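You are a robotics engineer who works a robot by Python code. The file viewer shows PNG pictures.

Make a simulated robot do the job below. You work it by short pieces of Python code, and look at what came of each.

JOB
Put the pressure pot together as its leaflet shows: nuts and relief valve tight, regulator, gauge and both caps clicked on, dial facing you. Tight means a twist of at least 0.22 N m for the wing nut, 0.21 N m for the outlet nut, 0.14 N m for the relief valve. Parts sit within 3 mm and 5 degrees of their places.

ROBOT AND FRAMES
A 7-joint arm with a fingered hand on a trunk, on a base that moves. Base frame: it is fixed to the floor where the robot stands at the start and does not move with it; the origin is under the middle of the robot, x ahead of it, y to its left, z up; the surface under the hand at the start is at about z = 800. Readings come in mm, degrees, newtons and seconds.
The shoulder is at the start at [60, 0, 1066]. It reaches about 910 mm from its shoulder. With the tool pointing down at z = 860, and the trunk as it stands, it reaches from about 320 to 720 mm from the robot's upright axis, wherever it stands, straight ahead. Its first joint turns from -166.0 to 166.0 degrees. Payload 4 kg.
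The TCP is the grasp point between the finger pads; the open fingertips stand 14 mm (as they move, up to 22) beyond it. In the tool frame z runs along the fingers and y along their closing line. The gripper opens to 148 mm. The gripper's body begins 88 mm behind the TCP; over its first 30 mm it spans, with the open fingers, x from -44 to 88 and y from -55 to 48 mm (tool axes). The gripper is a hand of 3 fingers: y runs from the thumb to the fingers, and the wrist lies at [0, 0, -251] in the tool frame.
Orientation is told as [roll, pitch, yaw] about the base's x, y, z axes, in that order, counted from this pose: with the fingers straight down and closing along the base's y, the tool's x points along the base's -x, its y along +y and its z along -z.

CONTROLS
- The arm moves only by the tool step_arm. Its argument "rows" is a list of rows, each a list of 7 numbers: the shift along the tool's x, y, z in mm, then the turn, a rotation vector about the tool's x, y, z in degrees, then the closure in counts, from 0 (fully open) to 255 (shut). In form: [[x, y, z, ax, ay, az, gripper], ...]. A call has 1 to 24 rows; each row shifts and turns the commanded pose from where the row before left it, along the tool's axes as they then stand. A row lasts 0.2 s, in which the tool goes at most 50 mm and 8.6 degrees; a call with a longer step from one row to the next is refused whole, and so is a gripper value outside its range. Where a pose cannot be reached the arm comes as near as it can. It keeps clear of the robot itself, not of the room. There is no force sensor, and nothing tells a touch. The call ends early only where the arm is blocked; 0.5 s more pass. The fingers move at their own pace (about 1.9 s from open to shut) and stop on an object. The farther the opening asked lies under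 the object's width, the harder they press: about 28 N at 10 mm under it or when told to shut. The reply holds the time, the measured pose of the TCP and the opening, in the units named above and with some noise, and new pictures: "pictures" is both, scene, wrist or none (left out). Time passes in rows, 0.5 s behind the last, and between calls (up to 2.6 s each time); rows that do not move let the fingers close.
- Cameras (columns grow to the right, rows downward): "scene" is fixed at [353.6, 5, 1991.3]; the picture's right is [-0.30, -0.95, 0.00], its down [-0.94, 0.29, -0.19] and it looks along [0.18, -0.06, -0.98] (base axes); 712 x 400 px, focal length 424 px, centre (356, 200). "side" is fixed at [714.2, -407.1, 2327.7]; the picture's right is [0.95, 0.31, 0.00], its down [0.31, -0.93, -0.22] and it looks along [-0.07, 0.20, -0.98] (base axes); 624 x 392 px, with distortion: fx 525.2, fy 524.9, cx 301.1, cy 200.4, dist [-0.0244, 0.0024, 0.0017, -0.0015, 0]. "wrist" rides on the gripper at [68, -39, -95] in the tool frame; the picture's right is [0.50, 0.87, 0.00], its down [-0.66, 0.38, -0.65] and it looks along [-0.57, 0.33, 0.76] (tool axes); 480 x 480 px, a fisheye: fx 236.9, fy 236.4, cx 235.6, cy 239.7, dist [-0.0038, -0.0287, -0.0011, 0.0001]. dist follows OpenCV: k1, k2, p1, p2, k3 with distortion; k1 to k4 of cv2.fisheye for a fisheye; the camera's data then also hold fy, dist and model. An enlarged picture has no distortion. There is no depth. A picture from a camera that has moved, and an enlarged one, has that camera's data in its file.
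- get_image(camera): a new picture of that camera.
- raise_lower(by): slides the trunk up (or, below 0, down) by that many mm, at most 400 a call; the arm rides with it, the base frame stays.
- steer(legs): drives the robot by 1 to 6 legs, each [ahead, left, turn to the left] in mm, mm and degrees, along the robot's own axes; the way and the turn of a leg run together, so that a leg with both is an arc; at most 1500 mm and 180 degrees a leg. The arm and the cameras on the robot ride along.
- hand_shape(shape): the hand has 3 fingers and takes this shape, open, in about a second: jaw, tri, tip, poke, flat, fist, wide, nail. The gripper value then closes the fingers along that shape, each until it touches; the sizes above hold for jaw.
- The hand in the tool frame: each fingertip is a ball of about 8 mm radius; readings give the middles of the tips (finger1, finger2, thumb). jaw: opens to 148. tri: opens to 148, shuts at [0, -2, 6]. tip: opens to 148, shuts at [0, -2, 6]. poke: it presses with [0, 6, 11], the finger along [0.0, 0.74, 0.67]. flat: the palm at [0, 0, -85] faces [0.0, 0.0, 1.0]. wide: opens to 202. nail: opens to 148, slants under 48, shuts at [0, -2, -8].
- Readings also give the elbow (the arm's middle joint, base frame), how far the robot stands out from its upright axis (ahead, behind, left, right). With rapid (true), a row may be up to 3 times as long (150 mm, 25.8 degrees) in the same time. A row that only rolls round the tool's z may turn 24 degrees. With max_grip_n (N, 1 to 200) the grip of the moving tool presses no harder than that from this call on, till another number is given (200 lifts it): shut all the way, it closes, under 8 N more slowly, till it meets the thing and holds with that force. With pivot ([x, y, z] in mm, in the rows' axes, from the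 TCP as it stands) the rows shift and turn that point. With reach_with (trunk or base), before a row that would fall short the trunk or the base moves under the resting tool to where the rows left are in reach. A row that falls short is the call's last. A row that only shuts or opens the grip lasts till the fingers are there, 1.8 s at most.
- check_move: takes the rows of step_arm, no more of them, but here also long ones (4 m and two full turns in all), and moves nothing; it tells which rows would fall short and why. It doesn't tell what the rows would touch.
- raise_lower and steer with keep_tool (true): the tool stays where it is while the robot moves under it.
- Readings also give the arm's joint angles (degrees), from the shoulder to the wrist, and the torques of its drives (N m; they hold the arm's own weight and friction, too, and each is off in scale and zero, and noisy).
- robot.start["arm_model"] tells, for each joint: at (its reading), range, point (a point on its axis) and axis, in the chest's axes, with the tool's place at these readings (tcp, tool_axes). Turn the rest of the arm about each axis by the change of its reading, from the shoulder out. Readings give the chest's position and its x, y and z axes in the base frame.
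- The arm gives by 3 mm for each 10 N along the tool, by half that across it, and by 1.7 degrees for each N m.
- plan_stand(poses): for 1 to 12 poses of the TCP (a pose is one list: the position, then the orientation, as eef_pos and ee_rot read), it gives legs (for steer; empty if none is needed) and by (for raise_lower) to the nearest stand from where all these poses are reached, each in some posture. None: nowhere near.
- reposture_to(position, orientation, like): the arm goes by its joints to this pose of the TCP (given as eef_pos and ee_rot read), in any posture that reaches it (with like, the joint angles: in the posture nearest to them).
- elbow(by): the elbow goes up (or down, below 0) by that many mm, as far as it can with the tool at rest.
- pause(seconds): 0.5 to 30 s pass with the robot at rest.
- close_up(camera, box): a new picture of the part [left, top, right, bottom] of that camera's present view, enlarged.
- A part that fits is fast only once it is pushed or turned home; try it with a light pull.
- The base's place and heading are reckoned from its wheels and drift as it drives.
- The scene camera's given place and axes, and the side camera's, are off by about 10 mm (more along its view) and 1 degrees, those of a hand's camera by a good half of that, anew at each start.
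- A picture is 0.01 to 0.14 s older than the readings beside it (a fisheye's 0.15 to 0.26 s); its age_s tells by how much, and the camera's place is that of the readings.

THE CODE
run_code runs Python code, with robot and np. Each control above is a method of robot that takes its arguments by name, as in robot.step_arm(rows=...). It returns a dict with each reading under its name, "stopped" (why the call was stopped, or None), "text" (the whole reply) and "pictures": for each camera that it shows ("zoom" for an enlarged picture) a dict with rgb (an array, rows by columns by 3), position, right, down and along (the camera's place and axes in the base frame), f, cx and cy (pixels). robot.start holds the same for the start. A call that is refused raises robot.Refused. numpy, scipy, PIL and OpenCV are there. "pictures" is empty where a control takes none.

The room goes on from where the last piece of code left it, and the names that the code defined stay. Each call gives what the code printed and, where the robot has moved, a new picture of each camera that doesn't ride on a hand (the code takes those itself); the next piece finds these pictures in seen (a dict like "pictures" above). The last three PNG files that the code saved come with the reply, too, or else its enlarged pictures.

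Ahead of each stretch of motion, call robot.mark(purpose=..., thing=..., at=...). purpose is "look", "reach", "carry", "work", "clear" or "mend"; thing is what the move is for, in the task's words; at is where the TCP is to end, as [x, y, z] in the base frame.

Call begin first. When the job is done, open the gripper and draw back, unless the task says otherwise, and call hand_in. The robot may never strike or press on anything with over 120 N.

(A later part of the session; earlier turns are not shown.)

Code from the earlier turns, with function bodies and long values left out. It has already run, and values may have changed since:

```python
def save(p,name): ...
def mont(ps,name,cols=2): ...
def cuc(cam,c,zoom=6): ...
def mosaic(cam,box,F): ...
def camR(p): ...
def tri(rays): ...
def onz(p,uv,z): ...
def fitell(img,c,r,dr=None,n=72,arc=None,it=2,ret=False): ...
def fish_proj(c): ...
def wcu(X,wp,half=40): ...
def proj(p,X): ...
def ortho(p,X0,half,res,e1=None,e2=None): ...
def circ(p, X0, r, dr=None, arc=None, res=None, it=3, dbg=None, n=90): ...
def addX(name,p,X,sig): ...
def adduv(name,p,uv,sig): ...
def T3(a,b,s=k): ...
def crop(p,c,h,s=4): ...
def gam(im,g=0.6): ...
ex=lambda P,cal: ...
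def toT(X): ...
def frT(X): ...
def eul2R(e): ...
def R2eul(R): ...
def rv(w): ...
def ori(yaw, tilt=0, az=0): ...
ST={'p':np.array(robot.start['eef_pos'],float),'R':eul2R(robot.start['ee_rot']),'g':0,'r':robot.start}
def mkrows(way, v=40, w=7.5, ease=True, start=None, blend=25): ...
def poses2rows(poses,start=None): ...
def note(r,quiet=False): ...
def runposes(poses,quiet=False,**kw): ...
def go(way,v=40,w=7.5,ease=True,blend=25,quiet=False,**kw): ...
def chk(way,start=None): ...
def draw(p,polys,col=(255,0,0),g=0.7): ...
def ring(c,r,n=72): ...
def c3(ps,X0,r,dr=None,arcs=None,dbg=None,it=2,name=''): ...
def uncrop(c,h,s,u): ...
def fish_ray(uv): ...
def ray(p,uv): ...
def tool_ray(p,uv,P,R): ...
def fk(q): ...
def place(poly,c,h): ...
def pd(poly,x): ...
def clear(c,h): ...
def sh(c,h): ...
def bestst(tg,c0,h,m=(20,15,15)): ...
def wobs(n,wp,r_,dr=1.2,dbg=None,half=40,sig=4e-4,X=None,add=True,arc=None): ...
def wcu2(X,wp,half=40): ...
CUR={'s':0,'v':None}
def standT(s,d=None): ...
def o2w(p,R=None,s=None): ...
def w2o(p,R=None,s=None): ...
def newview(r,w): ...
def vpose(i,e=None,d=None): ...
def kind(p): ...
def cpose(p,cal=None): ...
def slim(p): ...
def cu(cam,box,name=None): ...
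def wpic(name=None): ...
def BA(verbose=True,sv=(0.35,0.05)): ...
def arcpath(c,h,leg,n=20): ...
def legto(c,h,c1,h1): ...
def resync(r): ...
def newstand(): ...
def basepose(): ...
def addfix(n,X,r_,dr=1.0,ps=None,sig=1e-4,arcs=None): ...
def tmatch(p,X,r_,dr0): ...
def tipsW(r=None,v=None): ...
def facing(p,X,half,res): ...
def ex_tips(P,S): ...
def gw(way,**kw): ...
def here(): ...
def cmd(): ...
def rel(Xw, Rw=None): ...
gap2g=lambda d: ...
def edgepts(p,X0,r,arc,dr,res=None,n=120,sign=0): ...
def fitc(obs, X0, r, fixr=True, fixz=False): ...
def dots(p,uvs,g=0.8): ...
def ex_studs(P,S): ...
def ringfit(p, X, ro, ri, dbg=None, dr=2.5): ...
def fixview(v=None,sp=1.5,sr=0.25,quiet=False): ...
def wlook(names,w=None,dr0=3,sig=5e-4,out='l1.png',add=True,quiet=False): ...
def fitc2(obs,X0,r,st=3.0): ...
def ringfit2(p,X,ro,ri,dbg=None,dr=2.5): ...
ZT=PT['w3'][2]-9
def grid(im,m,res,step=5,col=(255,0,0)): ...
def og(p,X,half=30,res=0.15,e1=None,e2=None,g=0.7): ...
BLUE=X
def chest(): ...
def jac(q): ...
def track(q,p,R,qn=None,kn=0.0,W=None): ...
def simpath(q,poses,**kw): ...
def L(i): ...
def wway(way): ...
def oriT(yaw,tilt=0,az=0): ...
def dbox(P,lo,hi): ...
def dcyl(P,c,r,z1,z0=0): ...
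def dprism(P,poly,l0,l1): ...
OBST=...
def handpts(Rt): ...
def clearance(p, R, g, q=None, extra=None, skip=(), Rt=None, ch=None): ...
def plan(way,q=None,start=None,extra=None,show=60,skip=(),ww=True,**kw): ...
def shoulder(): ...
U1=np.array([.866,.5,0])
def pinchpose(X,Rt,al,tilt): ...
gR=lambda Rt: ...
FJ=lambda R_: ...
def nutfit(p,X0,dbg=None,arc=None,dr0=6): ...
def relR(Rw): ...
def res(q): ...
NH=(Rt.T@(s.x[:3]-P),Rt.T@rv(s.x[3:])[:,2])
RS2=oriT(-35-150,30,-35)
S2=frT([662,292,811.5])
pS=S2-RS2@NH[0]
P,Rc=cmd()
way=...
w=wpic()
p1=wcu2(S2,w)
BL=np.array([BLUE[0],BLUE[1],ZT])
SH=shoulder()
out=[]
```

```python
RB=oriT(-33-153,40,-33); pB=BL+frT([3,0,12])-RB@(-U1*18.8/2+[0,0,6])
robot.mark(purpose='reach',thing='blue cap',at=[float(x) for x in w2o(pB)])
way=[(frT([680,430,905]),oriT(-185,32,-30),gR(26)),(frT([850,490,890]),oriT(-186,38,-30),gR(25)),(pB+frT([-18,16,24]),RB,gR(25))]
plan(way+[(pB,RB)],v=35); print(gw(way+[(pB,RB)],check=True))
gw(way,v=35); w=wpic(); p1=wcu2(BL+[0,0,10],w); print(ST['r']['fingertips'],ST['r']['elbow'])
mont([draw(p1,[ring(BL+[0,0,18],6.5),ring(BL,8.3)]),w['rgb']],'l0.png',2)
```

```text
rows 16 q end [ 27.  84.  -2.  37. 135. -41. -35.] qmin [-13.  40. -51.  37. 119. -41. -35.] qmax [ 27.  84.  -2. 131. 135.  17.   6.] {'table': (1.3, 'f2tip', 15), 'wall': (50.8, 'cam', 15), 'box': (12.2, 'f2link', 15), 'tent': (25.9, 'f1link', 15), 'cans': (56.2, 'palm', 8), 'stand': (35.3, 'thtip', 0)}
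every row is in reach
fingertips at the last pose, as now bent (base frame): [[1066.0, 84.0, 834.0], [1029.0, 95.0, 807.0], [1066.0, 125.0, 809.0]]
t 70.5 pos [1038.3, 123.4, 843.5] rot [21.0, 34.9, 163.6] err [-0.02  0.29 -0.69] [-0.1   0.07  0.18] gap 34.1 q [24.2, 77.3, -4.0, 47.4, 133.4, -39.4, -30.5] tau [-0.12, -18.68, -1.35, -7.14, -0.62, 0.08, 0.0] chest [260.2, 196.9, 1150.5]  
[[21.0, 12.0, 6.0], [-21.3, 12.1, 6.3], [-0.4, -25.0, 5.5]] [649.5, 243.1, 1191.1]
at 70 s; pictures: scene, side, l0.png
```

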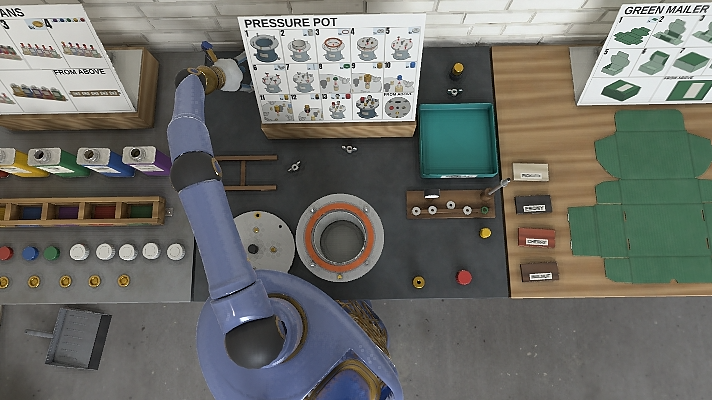

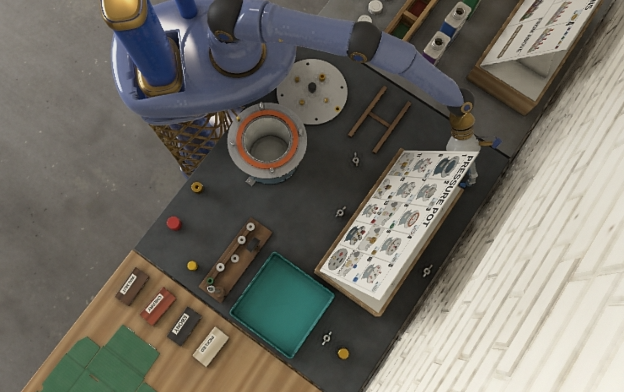

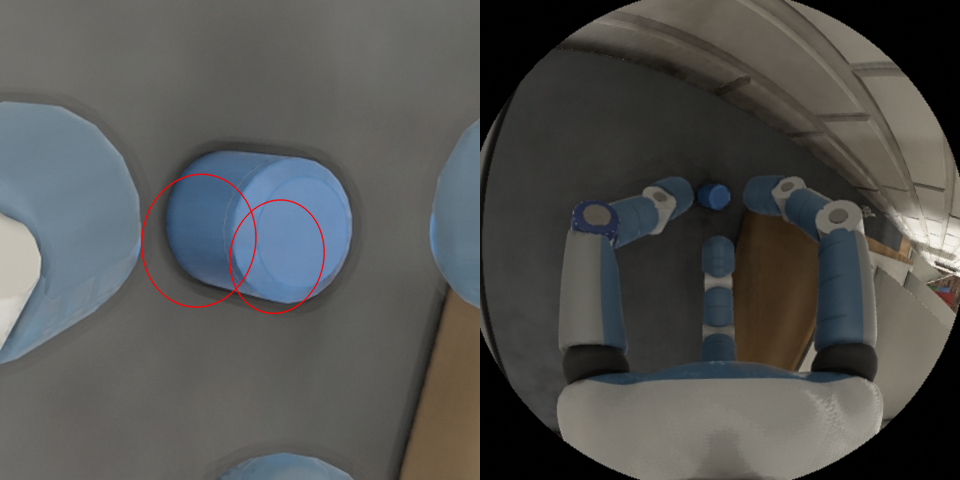

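```python
o,_=cpose(p1); Xb=onz(p1,(224,218),ZT); az=np.degrees(np.arctan2(-(Xb-o)[0],-(Xb-o)[1])); dbg=[]
cb,rb,e=circ(p1,Xb,8.3,dr=1.0,arc=[[az+100,az+260]],dbg=dbg); print('bottom',cb-BL,rb,e)
for z in (16,18):
    ct,rt,e=circ(p1,onz(p1,(293,229),ZT+z),8.3,dr=0.8,arc=[[az-80,az+80]],dbg=dbg); print('shoulder',z,ct-BL,rt,e)
ct,rt,e=circ(p1,onz(p1,(304,231),ZT+18),6.5,dr=0.6,dbg=dbg); print('top',ct-BL,rt,e)
mont(dbg,'l0.png',4)
pB=cb+[0,0,12.5]-RB@(-U1*18.8/2+[0,0,6]); tg=rel(pB); print(tg-ST['p'],{n:v for n,v in clearance(pB-(cb-BL),RB,0,Rt=24).items() if v[0]<30})
```

```text
bottom [ 2.58 -3.63  0.  ] 8.388061598723139 0.02284629452434942
shoulder 16 [ 2.56 -3.54 16.  ] 8.40328325159483 0.01973716861721947
shoulder 18 [ 2.83 -2.2  18.  ] 8.280843245077074 0.020073314071707198
top [ 2.51 -3.59 18.  ] 6.305242090904309 0.057072962879737156
[ 12.15 -23.67 -22.81] {'table': (2.1, 'f2tip'), 'box': (12.5, 'f2link'), 'tent': (24.2, 'f1link')}
at 70 s; pictures: l0.png
```

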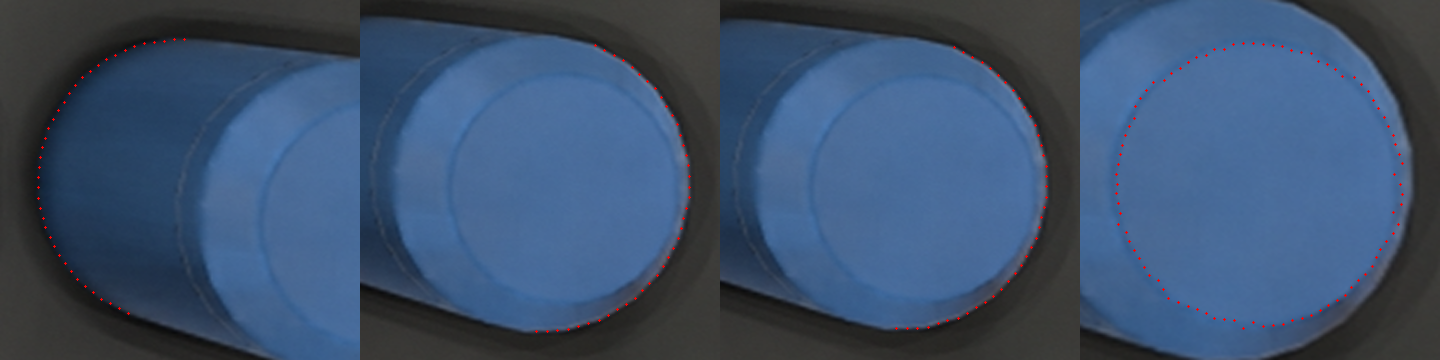

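```python
tg=rel(pB+[0,0,1.2]); 
go([(tg+frT([-6,5,5]),None,gR(24)),(tg,None,gR(23.5),4)],v=10); print(ST['r']['fingertips'])
w=wpic(); p1=wcu2(cb+[0,0,10],w)
def capfit(p,X):
    Y=tmatch(p,X+[0,0,18],6.3,5); ct,rt,e=circ(p,Y,6.3,dr=0.6); o,_=cpose(p); az=np.degrees(np.arctan2(-(Y-o)[0],-(Y-o)[1]))
    c2,r2,e2=circ(p,ct-[0,0,2],8.4,dr=0.7,arc=[[az-80,az+80]]); print('cap',ct,rt,e,c2-ct,r2,e2); return ct-[0,0,18]
cb2=capfit(p1,cb); print([rv([0,0,33])@toT(t-cb2) for t in tipsW()])
mont([draw(p1,[ring(cb2+[0,0,18],6.3),ring(cb2,8.4)]),w['rgb']],'l0.png',2)
```

```text
t 72.0 pos [1052.2, 99.4, 822.5] rot [21.0, 35.1, 163.6] err [ 1.73 -0.04 -0.09] [-0.16 -0.12  0.18] gap 30.3 q [27.4, 84.1, -1.7, 36.8, 133.9, -41.2, -35.4] tau [0.03, -18.94, -1.01, -7.14, -0.69, 0.26, 0.02] chest [260.2, 197.0, 1150.5]  
[[19.9, 11.2, 5.7], [-19.6, 11.6, 5.3], [0.1, -23.3, 6.3]]
cap [1050.61  109.86  815.56] 6.383965417104779 0.03182706520489839 [ 0.01 -0.05 -2.  ] 8.422936504461724 0.019590883879887264
[array([26.37, -0.7 , 35.31]), array([ -0.57, -19.08,  13.02]), array([ 1.25, 20.97, 13.35])]
at 72 s; pictures: scene, side, l0.png
```

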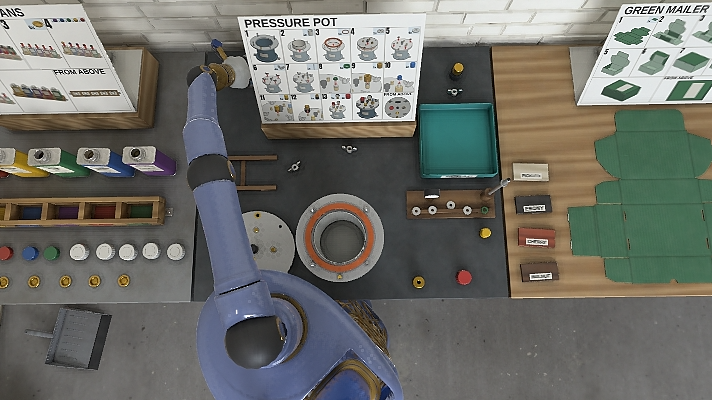

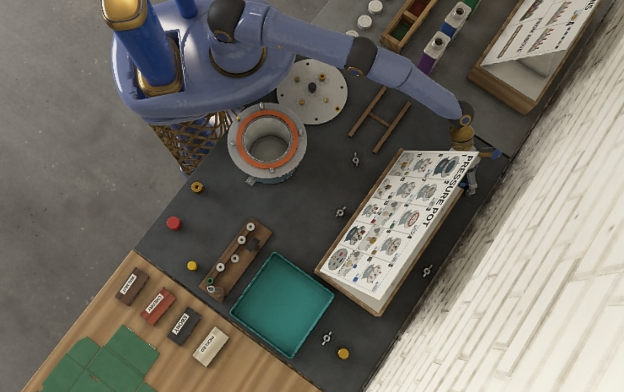

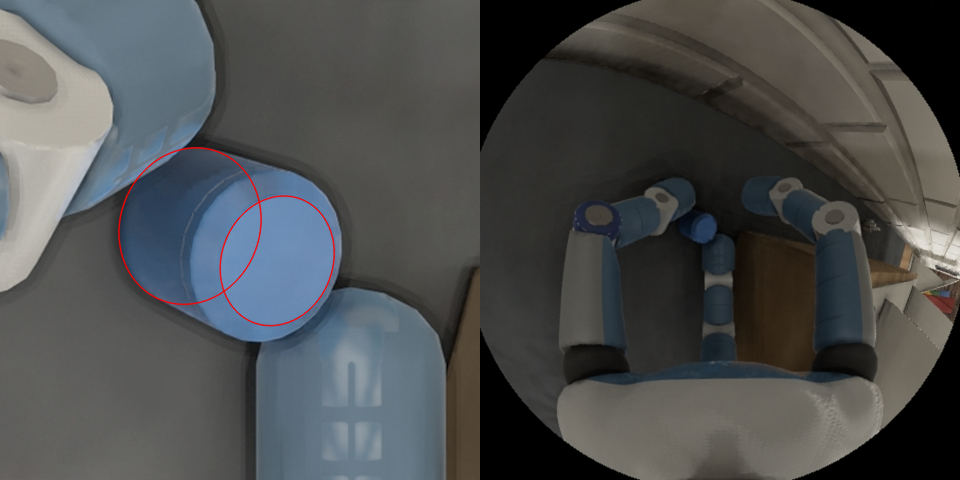

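```python
go([(ST['p']+frT(rv([0,0,-33])@np.array([-1.8,-0.8,-1.2])),None,None)],v=3,quiet=True)
go([(None,None,255)],ease=False,max_grip_n=6); print(ST['r']['fingertips'])
w=wpic(); p0=cu('wrist',[185,185,265,265])
robot.mark(purpose='carry',thing='blue cap',at=[float(x) for x in w2o(frT([610,270,820]))])
go([(ST['p']+[0,0,5]+frT([-3,2,0]),None,None,4),(ST['p']+[0,0,12]+frT([-16,12,0]),None,None,8)],v=6); print(ST['r']['fingertips'])
w=wpic(); p1=cu('wrist',[185,185,265,265]); P,Rt=vpose(CUR['v'])
mont([gam(p0['rgb'],.7),gam(p1['rgb'],.7),w['rgb']],'l0.png',3)
```

```text
t 73.9 pos [1050.1, 102.2, 820.5] rot [21.1, 35.1, 163.7] err [ 1.39  1.9  -0.89] [-0.24 -0.1   0.22] gap 12.2 q [27.2, 83.6, -2.1, 38.2, 133.5, -40.5, -34.4] tau [0.39, -18.83, -0.81, -7.4, -0.59, 0.13, 0.0] chest [260.2, 197.0, 1150.5]  
[[7.5, 3.7, 5.8], [-13.5, 9.1, 7.2], [0.1, -17.8, 5.6]]
t 75.4 pos [1038.8, 117.9, 835.0] rot [21.0, 35.3, 163.7] err [1.88 1.44 1.61] [-0.22 -0.31  0.28] gap 0.0 q [23.8, 78.7, -6.3, 47.0, 135.2, -37.5, -30.5] tau [0.71, -18.15, -1.26, -7.45, -0.43, -0.01, -0.03] chest [259.7, 198.2, 1153.2]  
[[5.1, 2.5, 6.7], [-8.7, 3.9, 6.9], [0.2, -8.7, 7.4]]
at 75 s; pictures: scene, side, l0.png
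```

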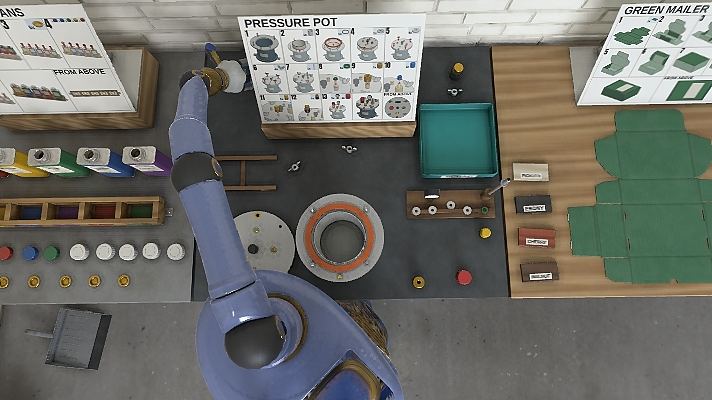

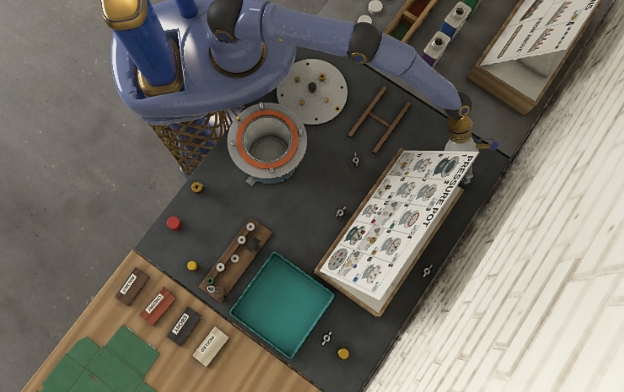

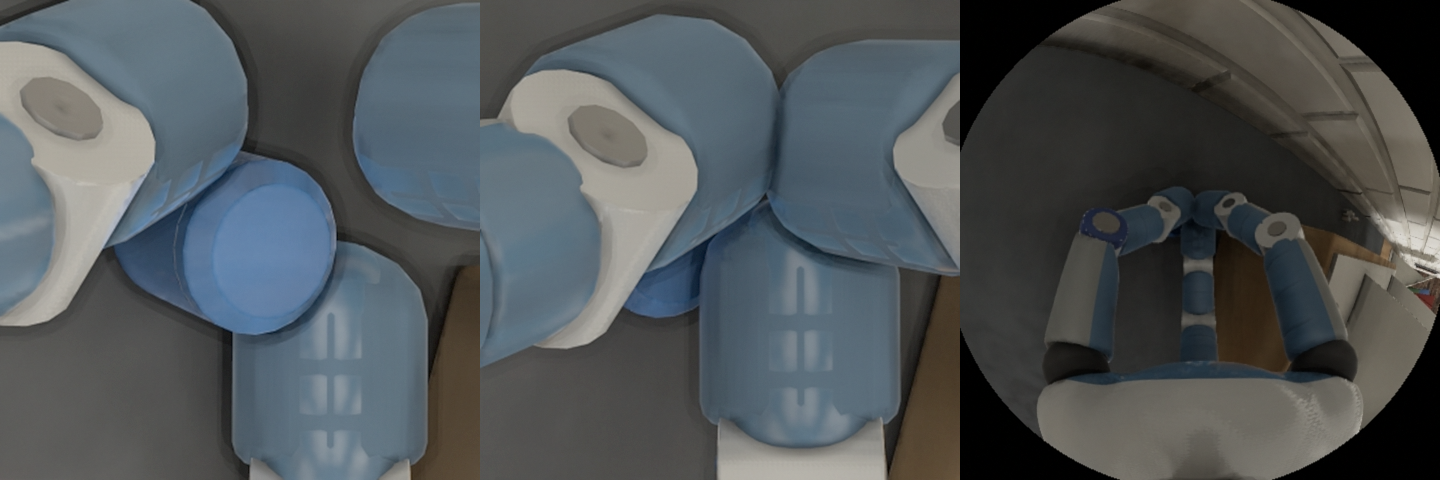

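```python
robot.mark(purpose='mend',thing='blue cap',at=[float(x) for x in ST['p']+[0,0,14]])
go([(ST['p']+[0,0,10]+frT([-3,2,0]),None,255),(ST['p']+[0,0,15]+frT([-6,5,0]),None,gR(30),4)],v=8); print(ST['r']['fingertips'])
w=wpic(); p1=cu('wrist',[180,175,260,255]); sd=cuc('side',(462,180))
mont([gam(p1['rgb'],.7),w['rgb'],sd],'l0.png',3)
```

```text
t 76.7 pos [1033.5, 124.1, 849.4] rot [21.1, 35.0, 163.7] err [0.86 1.1  1.01] [-0.21  0.    0.22] gap 35.7 q [22.9, 75.6, -6.5, 50.9, 134.7, -37.4, -29.4] tau [0.68, -17.93, -1.07, -7.45, -0.47, -0.01, -0.04] chest [259.7, 198.1, 1153.2]  
[[22.0, 12.3, 5.6], [-21.7, 13.5, 6.4], [0.1, -26.8, 5.2]]
at 77 s; pictures: scene, side, l0.png
```

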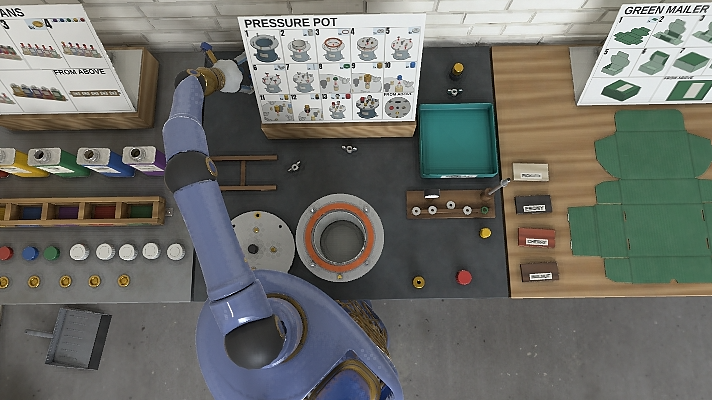

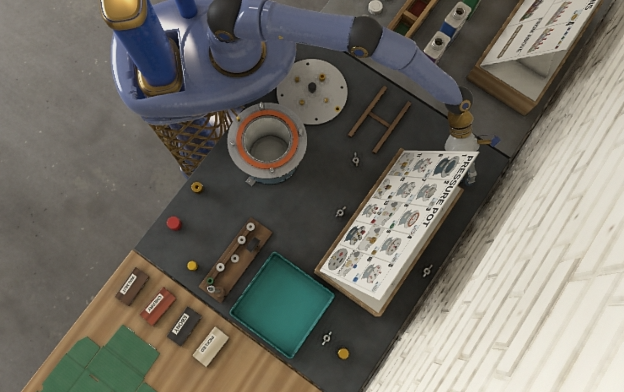

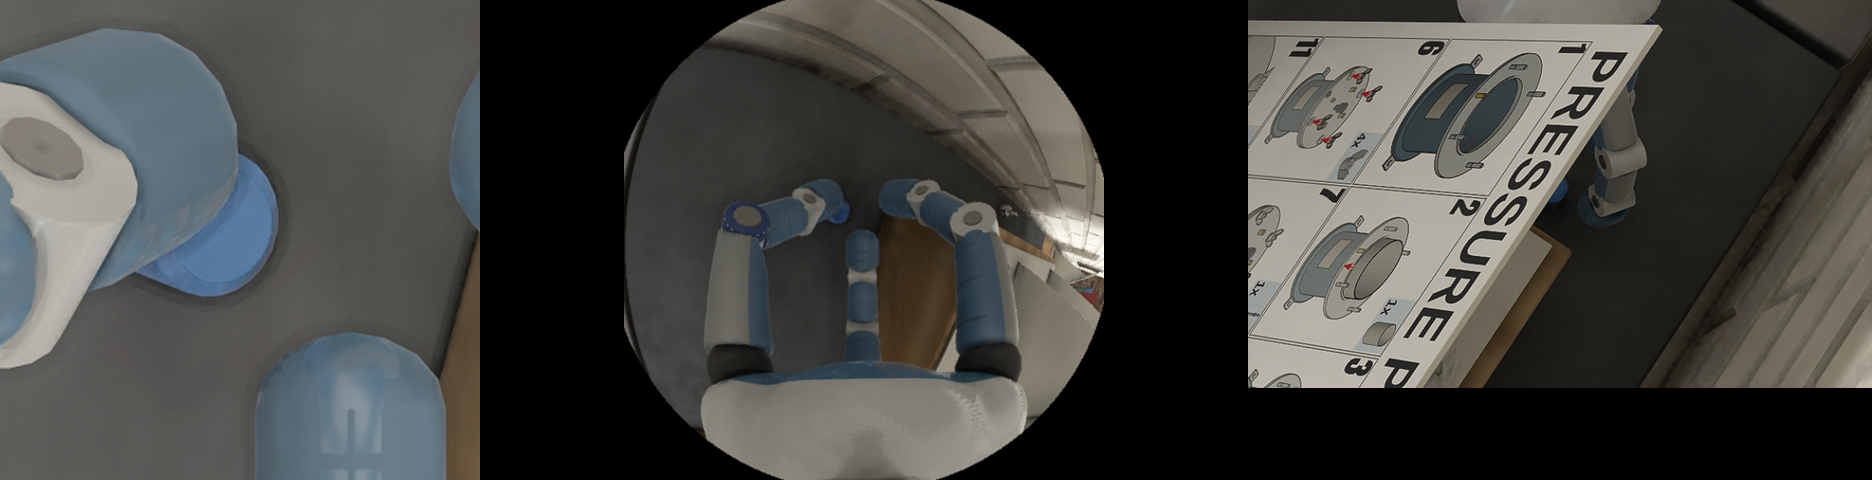

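```python
dbg=[]; X=onz(p1,(222,225),ZT+16); o,_=cpose(p1); az=np.degrees(np.arctan2(-(X-o)[0],-(X-o)[1]))
c2,r2,e2=circ(p1,X,8.4,dr=1.5,arc=[[az-75,az+85]],dbg=dbg); print(toT(c2),r2,e2); cb=c2-[0,0,16]
mont([draw(p1,[ring(cb+[0,0,18],6.3),ring(cb,8.4)])]+dbg,'l0.png',2)
pB=cb+[0,0,12.8]-RB@(-U1*18.8/2+[0,0,6]); print(toT(rel(pB)-ST['p']))
```

```text
[954.97 424.16 813.56] 8.512112094689446 0.013043885861945027
[  5.67  -5.87 -28.41]
at 77 s; pictures: l0.png
```

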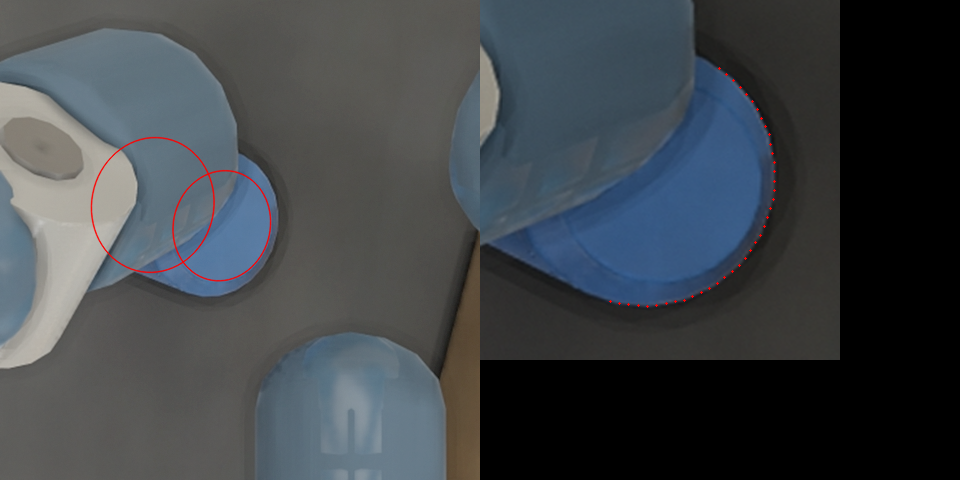

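```python
tg=rel(pB+[0,0,0.3])
go([(tg+[0,0,14],None,gR(25)),(tg,None,gR(23.5),5)],v=10); print(ST['r']['fingertips'])
w=wpic(); p1=wcu2(cb+[0,0,10],w); cb2=capfit(p1,cb); T_=np.array([rv([0,0,33])@toT(t-cb2) for t in tipsW()]); print(T_)
m=T_[1:].mean(0); d=np.array([-1.5,0,12.0])-m; print(d)
if np.linalg.norm(d)<4:
    if np.linalg.norm(d)>0.9: go([(ST['p']+frT(rv([0,0,-33])@d),None,None)],v=3,quiet=True)
    go([(None,None,gR(16))],ease=False,max_grip_n=8); print(ST['r']['fingertips'])
    w=wpic(); p0=cu('wrist',[185,185,265,265]); mont([gam(p0['rgb'],.7),w['rgb']],'l0.png',2)
```

```text
t 78.5 pos [1037.0, 115.1, 820.8] rot [21.1, 35.0, 163.7] err [ 0.65 -0.63  0.52] [-0.21  0.    0.22] gap 32.6 q [24.1, 80.5, -5.8, 45.8, 134.2, -37.3, -29.7] tau [0.21, -18.13, -1.26, -6.25, -0.41, 0.11, 0.02] chest [259.6, 198.1, 1153.3]  
[[20.4, 12.1, 5.2], [-18.2, 11.1, 5.0], [-0.5, -23.2, 4.6]]
cap [1037.19  125.4   815.56] 6.45130671458585 0.019268731312873516 [-0.01 -0.02 -2.  ] 8.495105231386914 0.02274237248738927
[[ 25.46  -2.6   34.53]
 [ -1.24 -19.39  12.25]
 [ -1.49  19.21  12.59]]
[-0.13  0.09 -0.42]
t 79.2 pos [1036.9, 115.0, 820.3] rot [21.1, 35.0, 163.7] err [ 0.55 -0.73  0.02] [-0.21  0.    0.22] gap 18.4 q [24.2, 80.5, -5.8, 45.8, 134.2, -37.3, -29.7] tau [0.32, -18.49, -1.42, -7.13, -0.58, 0.09, 0.0] chest [259.7, 198.1, 1153.2]  
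[[14.1, 8.8, 6.1], [-15.3, 9.5, 5.7], [-0.4, -17.2, 6.3]]
at 79 s; pictures: scene, side, l0.png
```

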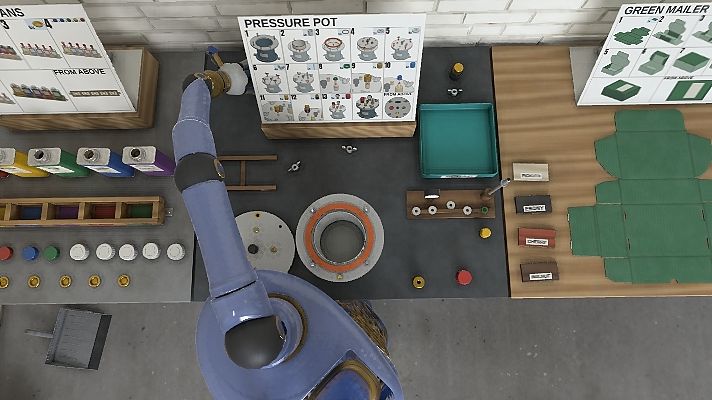

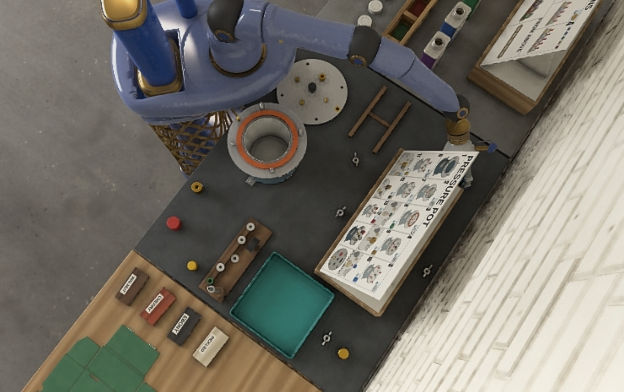

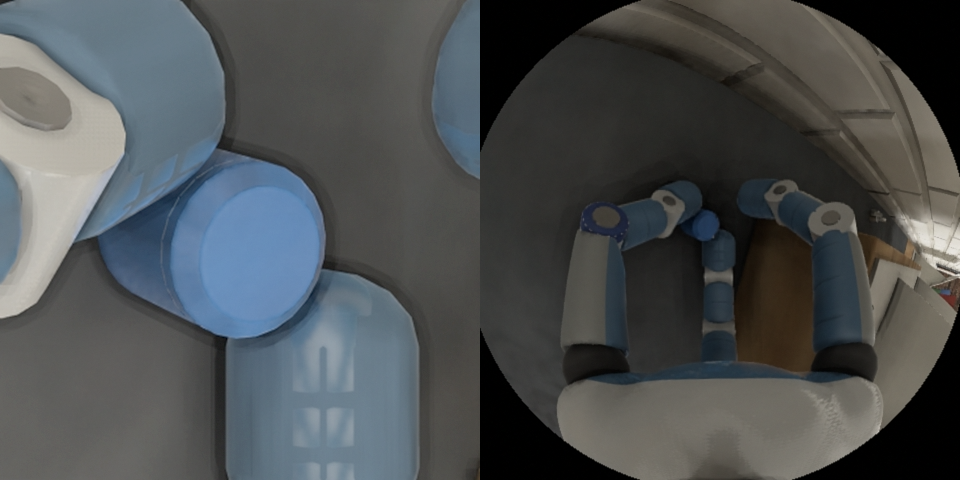

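```python
robot.mark(purpose='carry',thing='blue cap',at=[float(x) for x in w2o(frT([610,270,820]))])
go([(ST['p']+frT([-10,6,2]),None,None,5),(ST['p']+frT([-85,30,3]),None,None,15)],v=12); print(ST['r']['fingertips'])
w=wpic(); p1=cu('wrist',[185,185,265,265]); mont([gam(p0['rgb'],.7),gam(p1['rgb'],.7),w['rgb']],'l0.png',3)
```

```text
t 81.5 pos [964.7, 170.3, 823.6] rot [21.1, 35.2, 163.8] err [0.85 1.01 0.32] [-0.27 -0.19  0.32] gap 18.4 q [10.3, 68.6, -17.0, 75.1, 130.7, -26.3, -10.4] tau [0.29, -17.46, -3.13, -5.34, -0.34, -0.3, -0.01] chest [259.9, 198.3, 1150.0]  
[[11.9, 6.9, 3.6], [-13.6, 7.8, 5.2], [0.4, -15.5, 5.3]]
at 81 s; pictures: scene, side, l0.png
```

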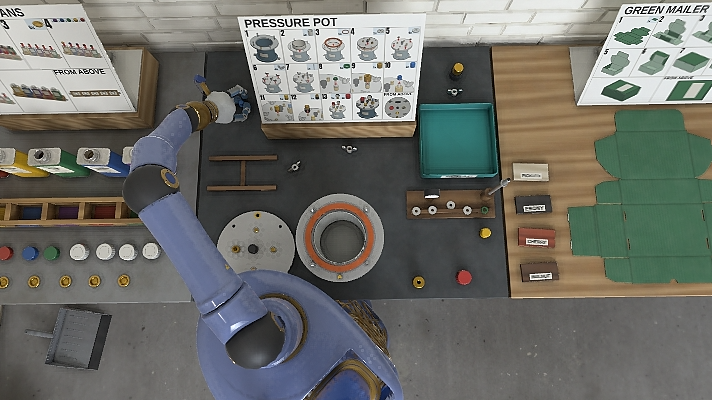

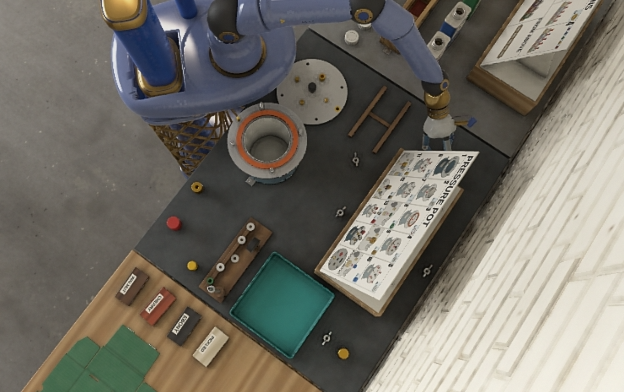

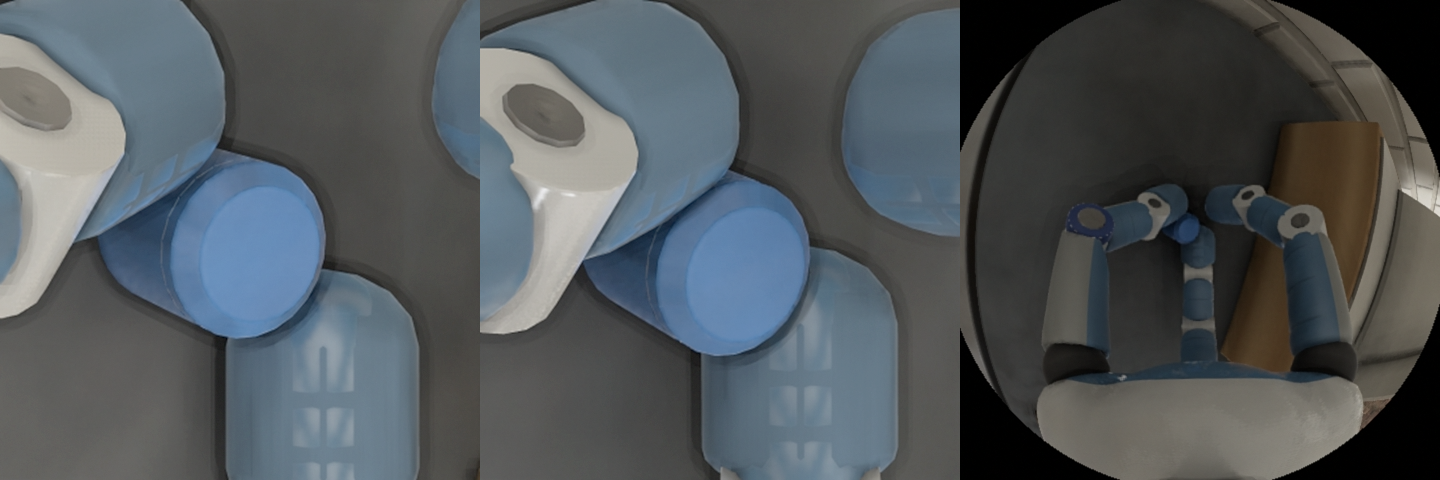

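```python
go([(ST['p']+frT([-55,8,-1]),None,None,14),(ST['p']+frT([-58,8,-2.5]),None,None,3)],v=12); print(ST['r']['fingertips'])
robot.mark(purpose='clear',thing='blue cap',at=[float(x) for x in ST['p']+[0,0,30]])
go([(ST['p']+[0,0,1.5],None,gR(24),1),(ST['p']+[0,0,12],None,gR(26),6)],v=8); print(ST['r']['fingertips'])
w=wpic(); p1=cu('wrist',[180,180,260,260]); mont([gam(p1['rgb'],.7),w['rgb']],'l0.png',2)
```

```text
t 83.2 pos [911.2, 194.8, 821.0] rot [20.8, 34.8, 163.3] err [0.47 0.89 0.22] [ 0.08  0.12 -0.  ] gap 18.4 q [1.3, 64.7, -22.7, 88.7, 127.7, -21.0, 0.7] tau [0.71, -15.36, -3.76, -4.89, -0.18, -0.46, -0.04] chest [259.9, 198.4, 1150.0]  
[[11.9, 6.9, 3.6], [-13.6, 7.8, 5.2], [0.4, -15.5, 5.3]]
t 84.7 pos [910.9, 195.1, 833.7] rot [20.8, 34.7, 163.3] err [0.17 1.19 0.92] [ 0.11  0.22 -0.  ] gap 36.2 q [1.6, 62.8, -22.2, 89.6, 127.5, -21.8, -0.2] tau [-0.07, -15.8, -4.01, -4.52, -0.29, -0.31, 0.01] chest [259.9, 198.4, 1150.0]  
[[21.8, 13.6, 5.5], [-23.3, 13.7, 5.9], [0.3, -25.3, 6.5]]
at 85 s; pictures: scene, side, l0.png
```

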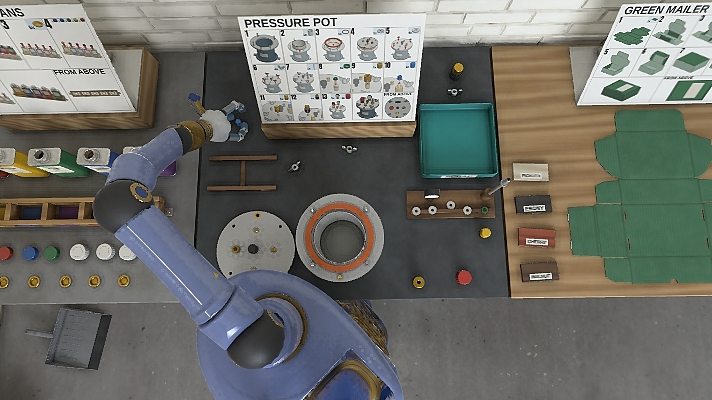

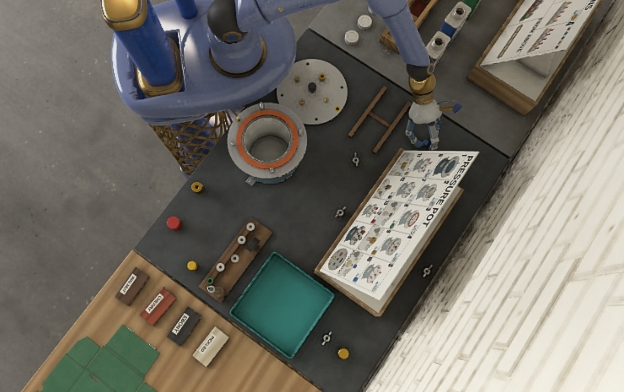

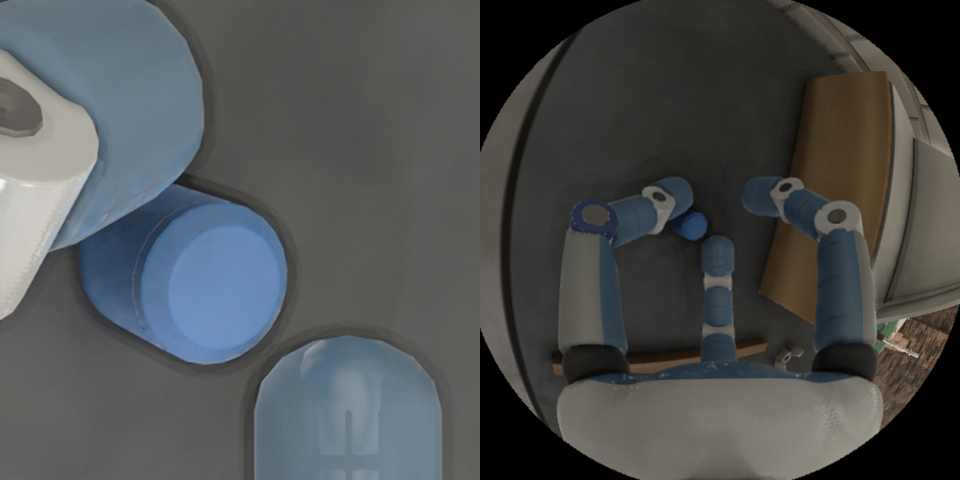

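```python
cb=capfit(p1,onz(p1,(226,285),ZT+18)-[0,0,18]); print(toT(cb))
for yaw in (-186,-150,-120):
    for mid in (None,oriT((yaw-186)/2,28,0)):
        way=([(cb+[0,0,48],mid,gR(25))] if mid is not None else [])+[(cb+[0,0,42],oriT(yaw),gR(24))]
        plan(way,show=25)
```

```text
cap [907.77 204.95 815.56] 6.500472770137519 0.01830416429215271 [-0.02  0.   -2.  ] 8.54839251454472 0.016624601836871065
[808.07 461.6  797.56]
rows 7 q end [ 42.  66.  23.  65. 154. -54. -55.] qmin [  6.  58. -18.  65. 129. -54. -55.] qmax [ 42.  66.  23.  89. 154. -23.  -5.] {'table': (14.5, 'f2tip', 0)}
rows 8 q end [ 46.  68.  31.  65. 145. -56. -51.] qmin [  3.  53. -22.  65. 127. -56. -51.] qmax [ 46.  68.  31.  97. 145.  -7.  -1.] {'table': (15.0, 'f2tip', 0)}
rows 9 q end [ 46.  68.  31.  65. 145. -56. -87.] qmin [  4.  57. -20.  65. 127. -56. -87.] qmax [ 46.  68.  31.  90. 145. -21.  -4.] {'table': (14.5, 'f2tip', 0)}
rows 9 q end [ 49.  70.  37.  65. 138. -58. -84.] qmin [  3.  52. -22.  65. 119. -58. -84.] qmax [ 50.  70.  37.  98. 138.  -8.  -1.] {'table': (15.4, 'f2tip', 0)}
rows 12 q end [  49.   70.   36.   65.  139.  -58. -114.] qmin [   3.   56.  -21.   65.  125.  -58. -114.] qmax [ 49.  70.  36.  91. 139. -19.  -3.] {'table': (14.4, 'f2tip', 0), 'box': (17.5, 'f2link', 10), 'tent': (22.8, 'f2link', 10)}
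rows 12 q end [  51.   71.   41.   65.  134.  -59. -112.] qmin [   2.   53.  -23.   65.  113.  -59. -112.] qmax [ 52.  71.  41.  98. 134.  -7.  -1.] {'table': (15.0, 'f2tip', 0), 'box': (17.0, 'f2link', 9), 'tent': (22.4, 'f2link', 9)}
at 85 s; pictures: none, as the robot has not moved
```

```python
robot.mark(purpose='reach',thing='blue cap',at=[float(x) for x in w2o(cb+[0,0,16])])
RB2=oriT(-186); tg=rel(cb+[0,0,40])
go([(tg+[0,0,6],w2o(cb,oriT(-186,22,-33))[1],gR(25)),(tg,w2o(cb,RB2)[1],gR(24))]); print(ST['r']['fingertips'])
w=wpic(); p1=wcu2(cb+[0,0,10],w); cb2=capfit(p1,cb); P,Rt=vpose(CUR['v']); print(cb2-P)
mont([draw(p1,[ring(cb2+[0,0,18],6.4),ring(cb2,8.5)]),w['rgb']],'l0.png',2)
```

```text
t 86.6 pos [906.5, 197.6, 837.5] rot [-0.2, 0.1, 156.8] err [ 0.34 -0.34  0.86] [ 0.14 -0.17  0.1 ] gap 31.6 q [46.2, 68.2, 30.8, 64.8, 145.0, -55.6, -51.2] tau [0.74, -17.16, 3.91, -5.28, 0.13, 0.14, 0.0] chest [259.3, 196.8, 1150.3]  
[[19.9, 12.0, 5.4], [-20.0, 11.2, 6.1], [-0.1, -23.4, 6.5]]
cap [907.24 205.72 815.56] 6.305944479443317 0.020169482661830246 [ 0.11  0.03 -2.  ] 8.437422810554784 0.018875855954803508
[ -0.71   2.3  -39.94]
at 87 s; pictures: scene, side, l0.png
```

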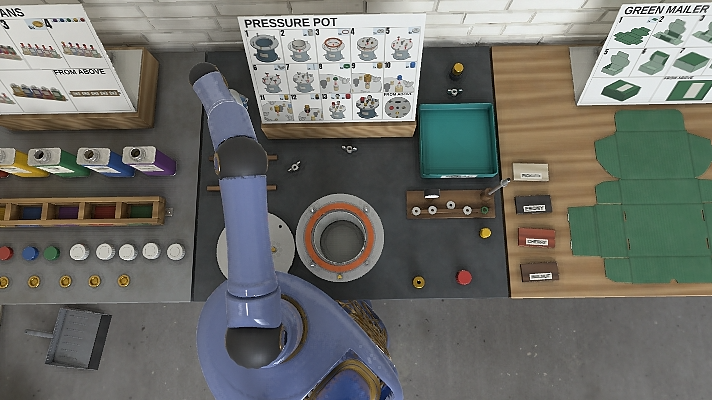

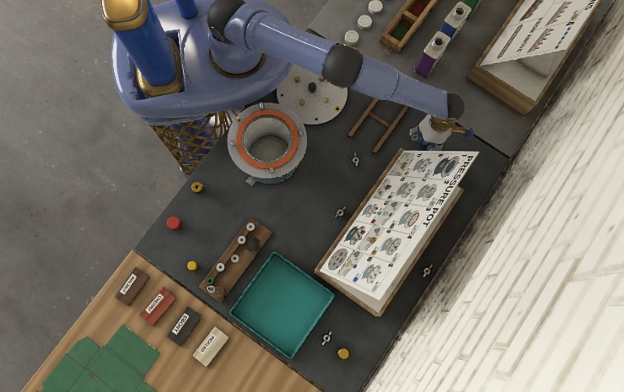

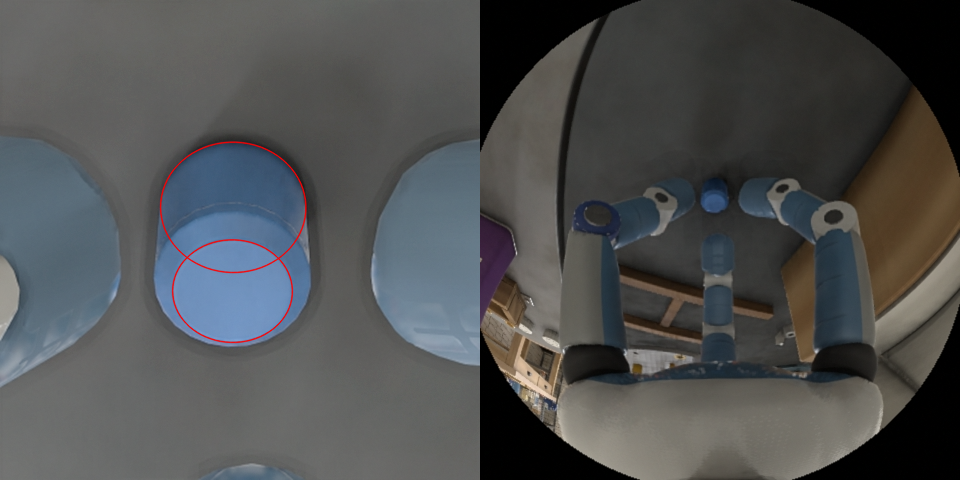

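```python
tg=rel(cb2+[0,0,17.5]); go([(tg+[0,0,10],None),(tg,None,None,6)],v=12)
go([(None,None,255)],ease=False,max_grip_n=8); print(ST['r']['fingertips'])
w=wpic(); p0=cu('wrist',[196,185,276,265]); P,Rt=vpose(CUR['v']); c_=capfit(p0,P-[0,0,17.5]); print(c_-P,cb2-P)
mont([gam(p0['rgb'],.7),w['rgb']],'l0.png',2)
SB=frT([612,255,ZT]); Pc,Rc=cmd(); dz=Pc[2]-ZT
way=[(Pc+[0,0,30],Rc,None,15),(frT([700,445,870]),Rc),(frT([625,330,870]),Rc),(SB+[0,0,50],Rc),(SB+[0,0,dz+3],Rc,None,12)]
plan(way); print(gw(way,check=True))
```

```text
t 87.6 pos [905.5, 198.7, 814.8] rot [-0.1, 0.0, 156.8] err [ 0.04 -1.55  0.59] [ 0.09 -0.04  0.1 ] gap 31.9 q [46.9, 71.7, 33.3, 63.5, 140.7, -55.2, -49.3] tau [-0.17, -16.73, 3.84, -4.76, 0.0, 0.16, 0.0] chest [259.4, 198.2, 1148.8]  
t 88.3 pos [905.4, 199.2, 814.9] rot [-0.2, 0.0, 156.8] err [-0.06 -1.05  0.69] [ 0.18 -0.08  0.1 ] gap 17.0 q [46.9, 71.6, 33.3, 63.7, 140.7, -55.1, -49.3] tau [0.45, -16.54, 3.82, -4.91, 0.04, -0.05, -0.01] chest [259.4, 198.3, 1148.8]  
[[14.7, 8.3, 5.6], [-14.3, 8.2, 6.3], [-0.1, -16.2, 6.6]]
cap [906.73 205.33 815.4 ] 6.322720263890368 0.03229455899637954 [ 0.18  0.01 -2.  ] 8.477805912493253 0.018089511511012523
[ -0.11   0.31 -17.5 ] [  0.4    0.71 -17.34]
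rows 14 q end [ 72.  46.  21. 120. 135. -22. -53.] qmin [ 47.  40.  21.  64. 135. -57. -54.] qmax [ 75.  71.  34. 121. 142. -22. -40.] {'table': (5.6, 'f1tip', 13), 'box': (31.9, 'f1link', 5), 'tent': (36.4, 'f1link', 4), 'pot': (32.7, 'palm', 12), 'stand': (42.1, 'f2tip', 4)}
every row is in reach
fingertips at the last pose, as now bent (base frame): [[668.0, 47.0, 812.0], [642.0, 58.0, 812.0], [664.0, 74.0, 812.0]]
at 88 s; pictures: scene, side, l0.png
```

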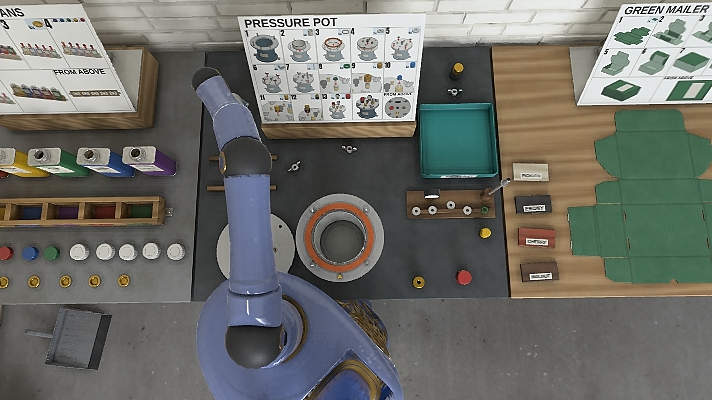

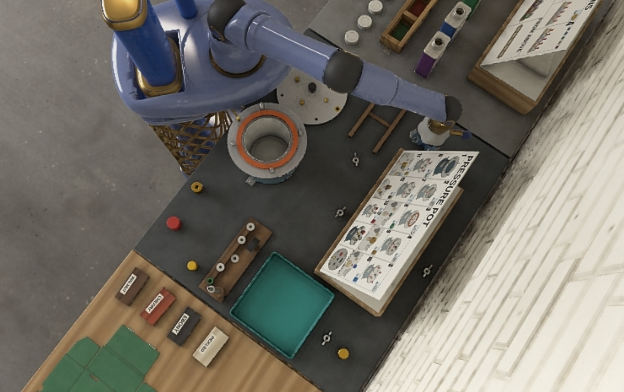

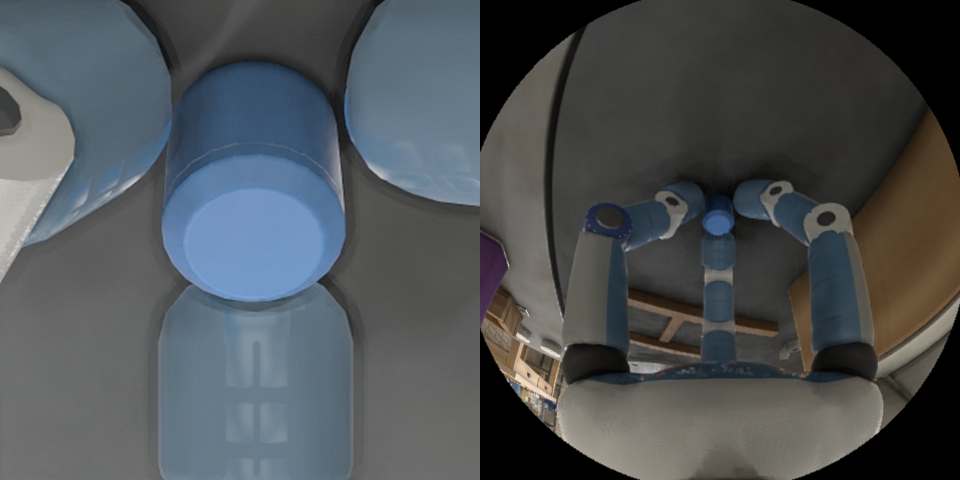

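```python
def hold(n=2,**kw): return runposes([(ST['p'].copy(),ST['R'].copy(),ST['g'])]*n,**kw)
robot.mark(purpose='carry',thing='blue cap',at=[float(x) for x in w2o(SB+[0,0,dz])])
way=[(Pc+[0,0,1],Rc,None,0.5),(Pc+[0,0,8],Rc,None,5)]+way
gw(way); print(ST['r']['fingertips'])
w=wpic(); p0=cu('wrist',[196,185,276,265]); P,Rt=vpose(CUR['v']); c_=capfit(p0,P-[0,0,17.5]); print(c_-P,c_[2]-ZT)
mont([gam(p0['rgb'],.7),w['rgb']],'l0.png',2)
```

```text
t 92.1 pos [656.8, 59.8, 816.7] rot [-0.1, 0.0, 156.9] err [-0.9  -0.36 -0.51] [ 0.09 -0.04  0.2 ] gap 12.4 q [75.5, 47.4, 25.5, 120.2, 128.6, -23.8, -47.8] tau [-0.03, -12.59, 2.32, -2.6, -0.07, 0.09, -0.02] chest [258.1, 197.5, 1151.5]  
[[11.6, 7.2, 7.0], [-12.6, 6.5, 5.0], [-0.3, -12.9, 6.1]]
cap [658.65  64.32 817.2 ] 6.437596523209935 0.03076751210474899 [-0.   -0.08 -2.  ] 8.500907424838134 0.020876637244273213
[ -0.28  -0.08 -17.5 ] 1.6364986526624534
at 92 s; pictures: scene, side, l0.png
```

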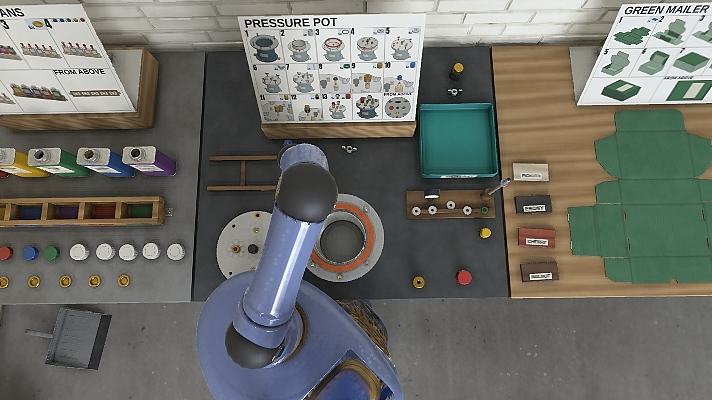

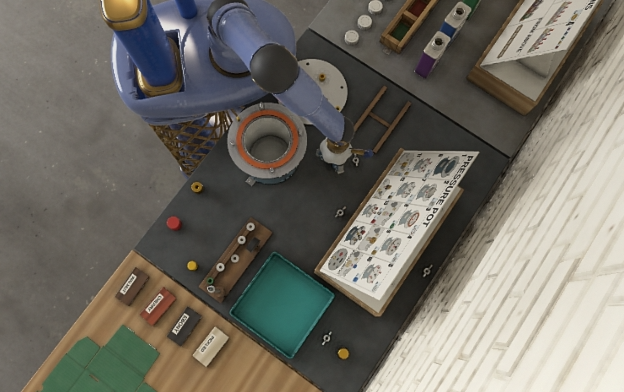

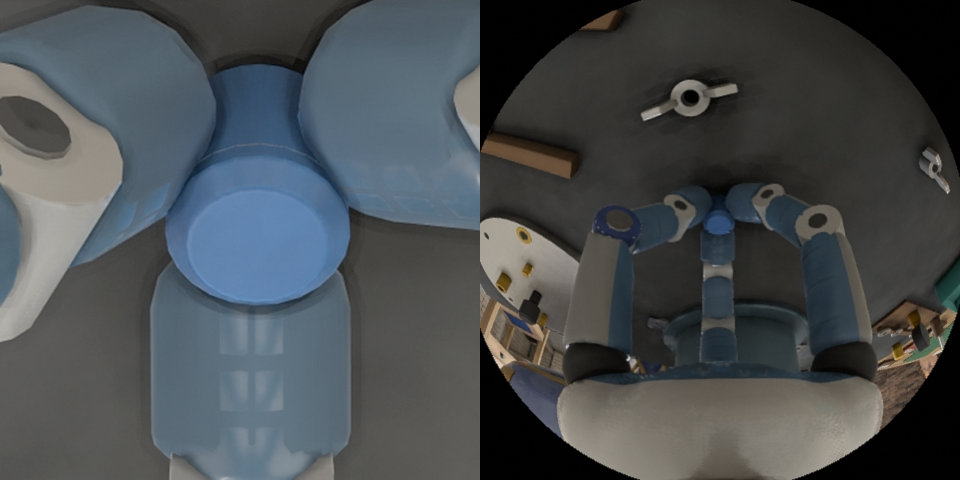

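```python
go([(ST['p']+[0,0,-1.8],None)],v=3,quiet=True); CAPS=c_.copy(); CAPS[2]=ZT
robot.mark(purpose='clear',thing='blue cap',at=[float(x) for x in ST['p']+[0,0,230]])
Pc,Rc=cmd()
way=[(Pc+[0,0,0.5],Rc,gR(24),0.3),(Pc+[0,0,30],Rc,gR(26),15),(frT([625,290,1050]),Rc,gR(30))]
plan(way); gw(way)
c,h=basepose(); leg=legto(c,h,(55,98),h); print(leg,[np.round(clear(*q)) for q in arcpath(c,h,leg)[::4]])
```

```text
rows 10 q end [ 90.  20.  49. 114. 162. -54. -70.] qmin [ 75.  20.  25. 114. 129. -54. -70.] qmax [ 90.  48.  49. 122. 162. -23. -47.] {'table': (4.0, 'f1tip', 0), 'box': (55.6, 'cam', 0), 'pot': (25.1, 'f2link', 4), 'stand': (43.0, 'thlink', 1)}
t 95.3 pos [680.9, 88.3, 1051.2] rot [0.0, 0.1, 156.8] err [ 0.38 -1.41  1.2 ] [-0.04 -0.09  0.1 ] gap 44.4 q [103.7, 28.0, 68.8, 114.4, 149.2, -58.7, -59.2] tau [0.07, -7.53, 3.49, -6.02, 0.06, 0.05, 0.01] chest [259.7, 196.8, 1150.2]  
[-216.07111115143968, -22.751277110533188, 0.0] [array([ 27.,  22., 113.]), array([ 70.,  29., 140.]), array([113.,  38., 168.]), array([156.,  56., 195.]), array([196.,  75., 222.]), array([176.,  99., 249.])]
at 95 s; pictures: scene, side
```

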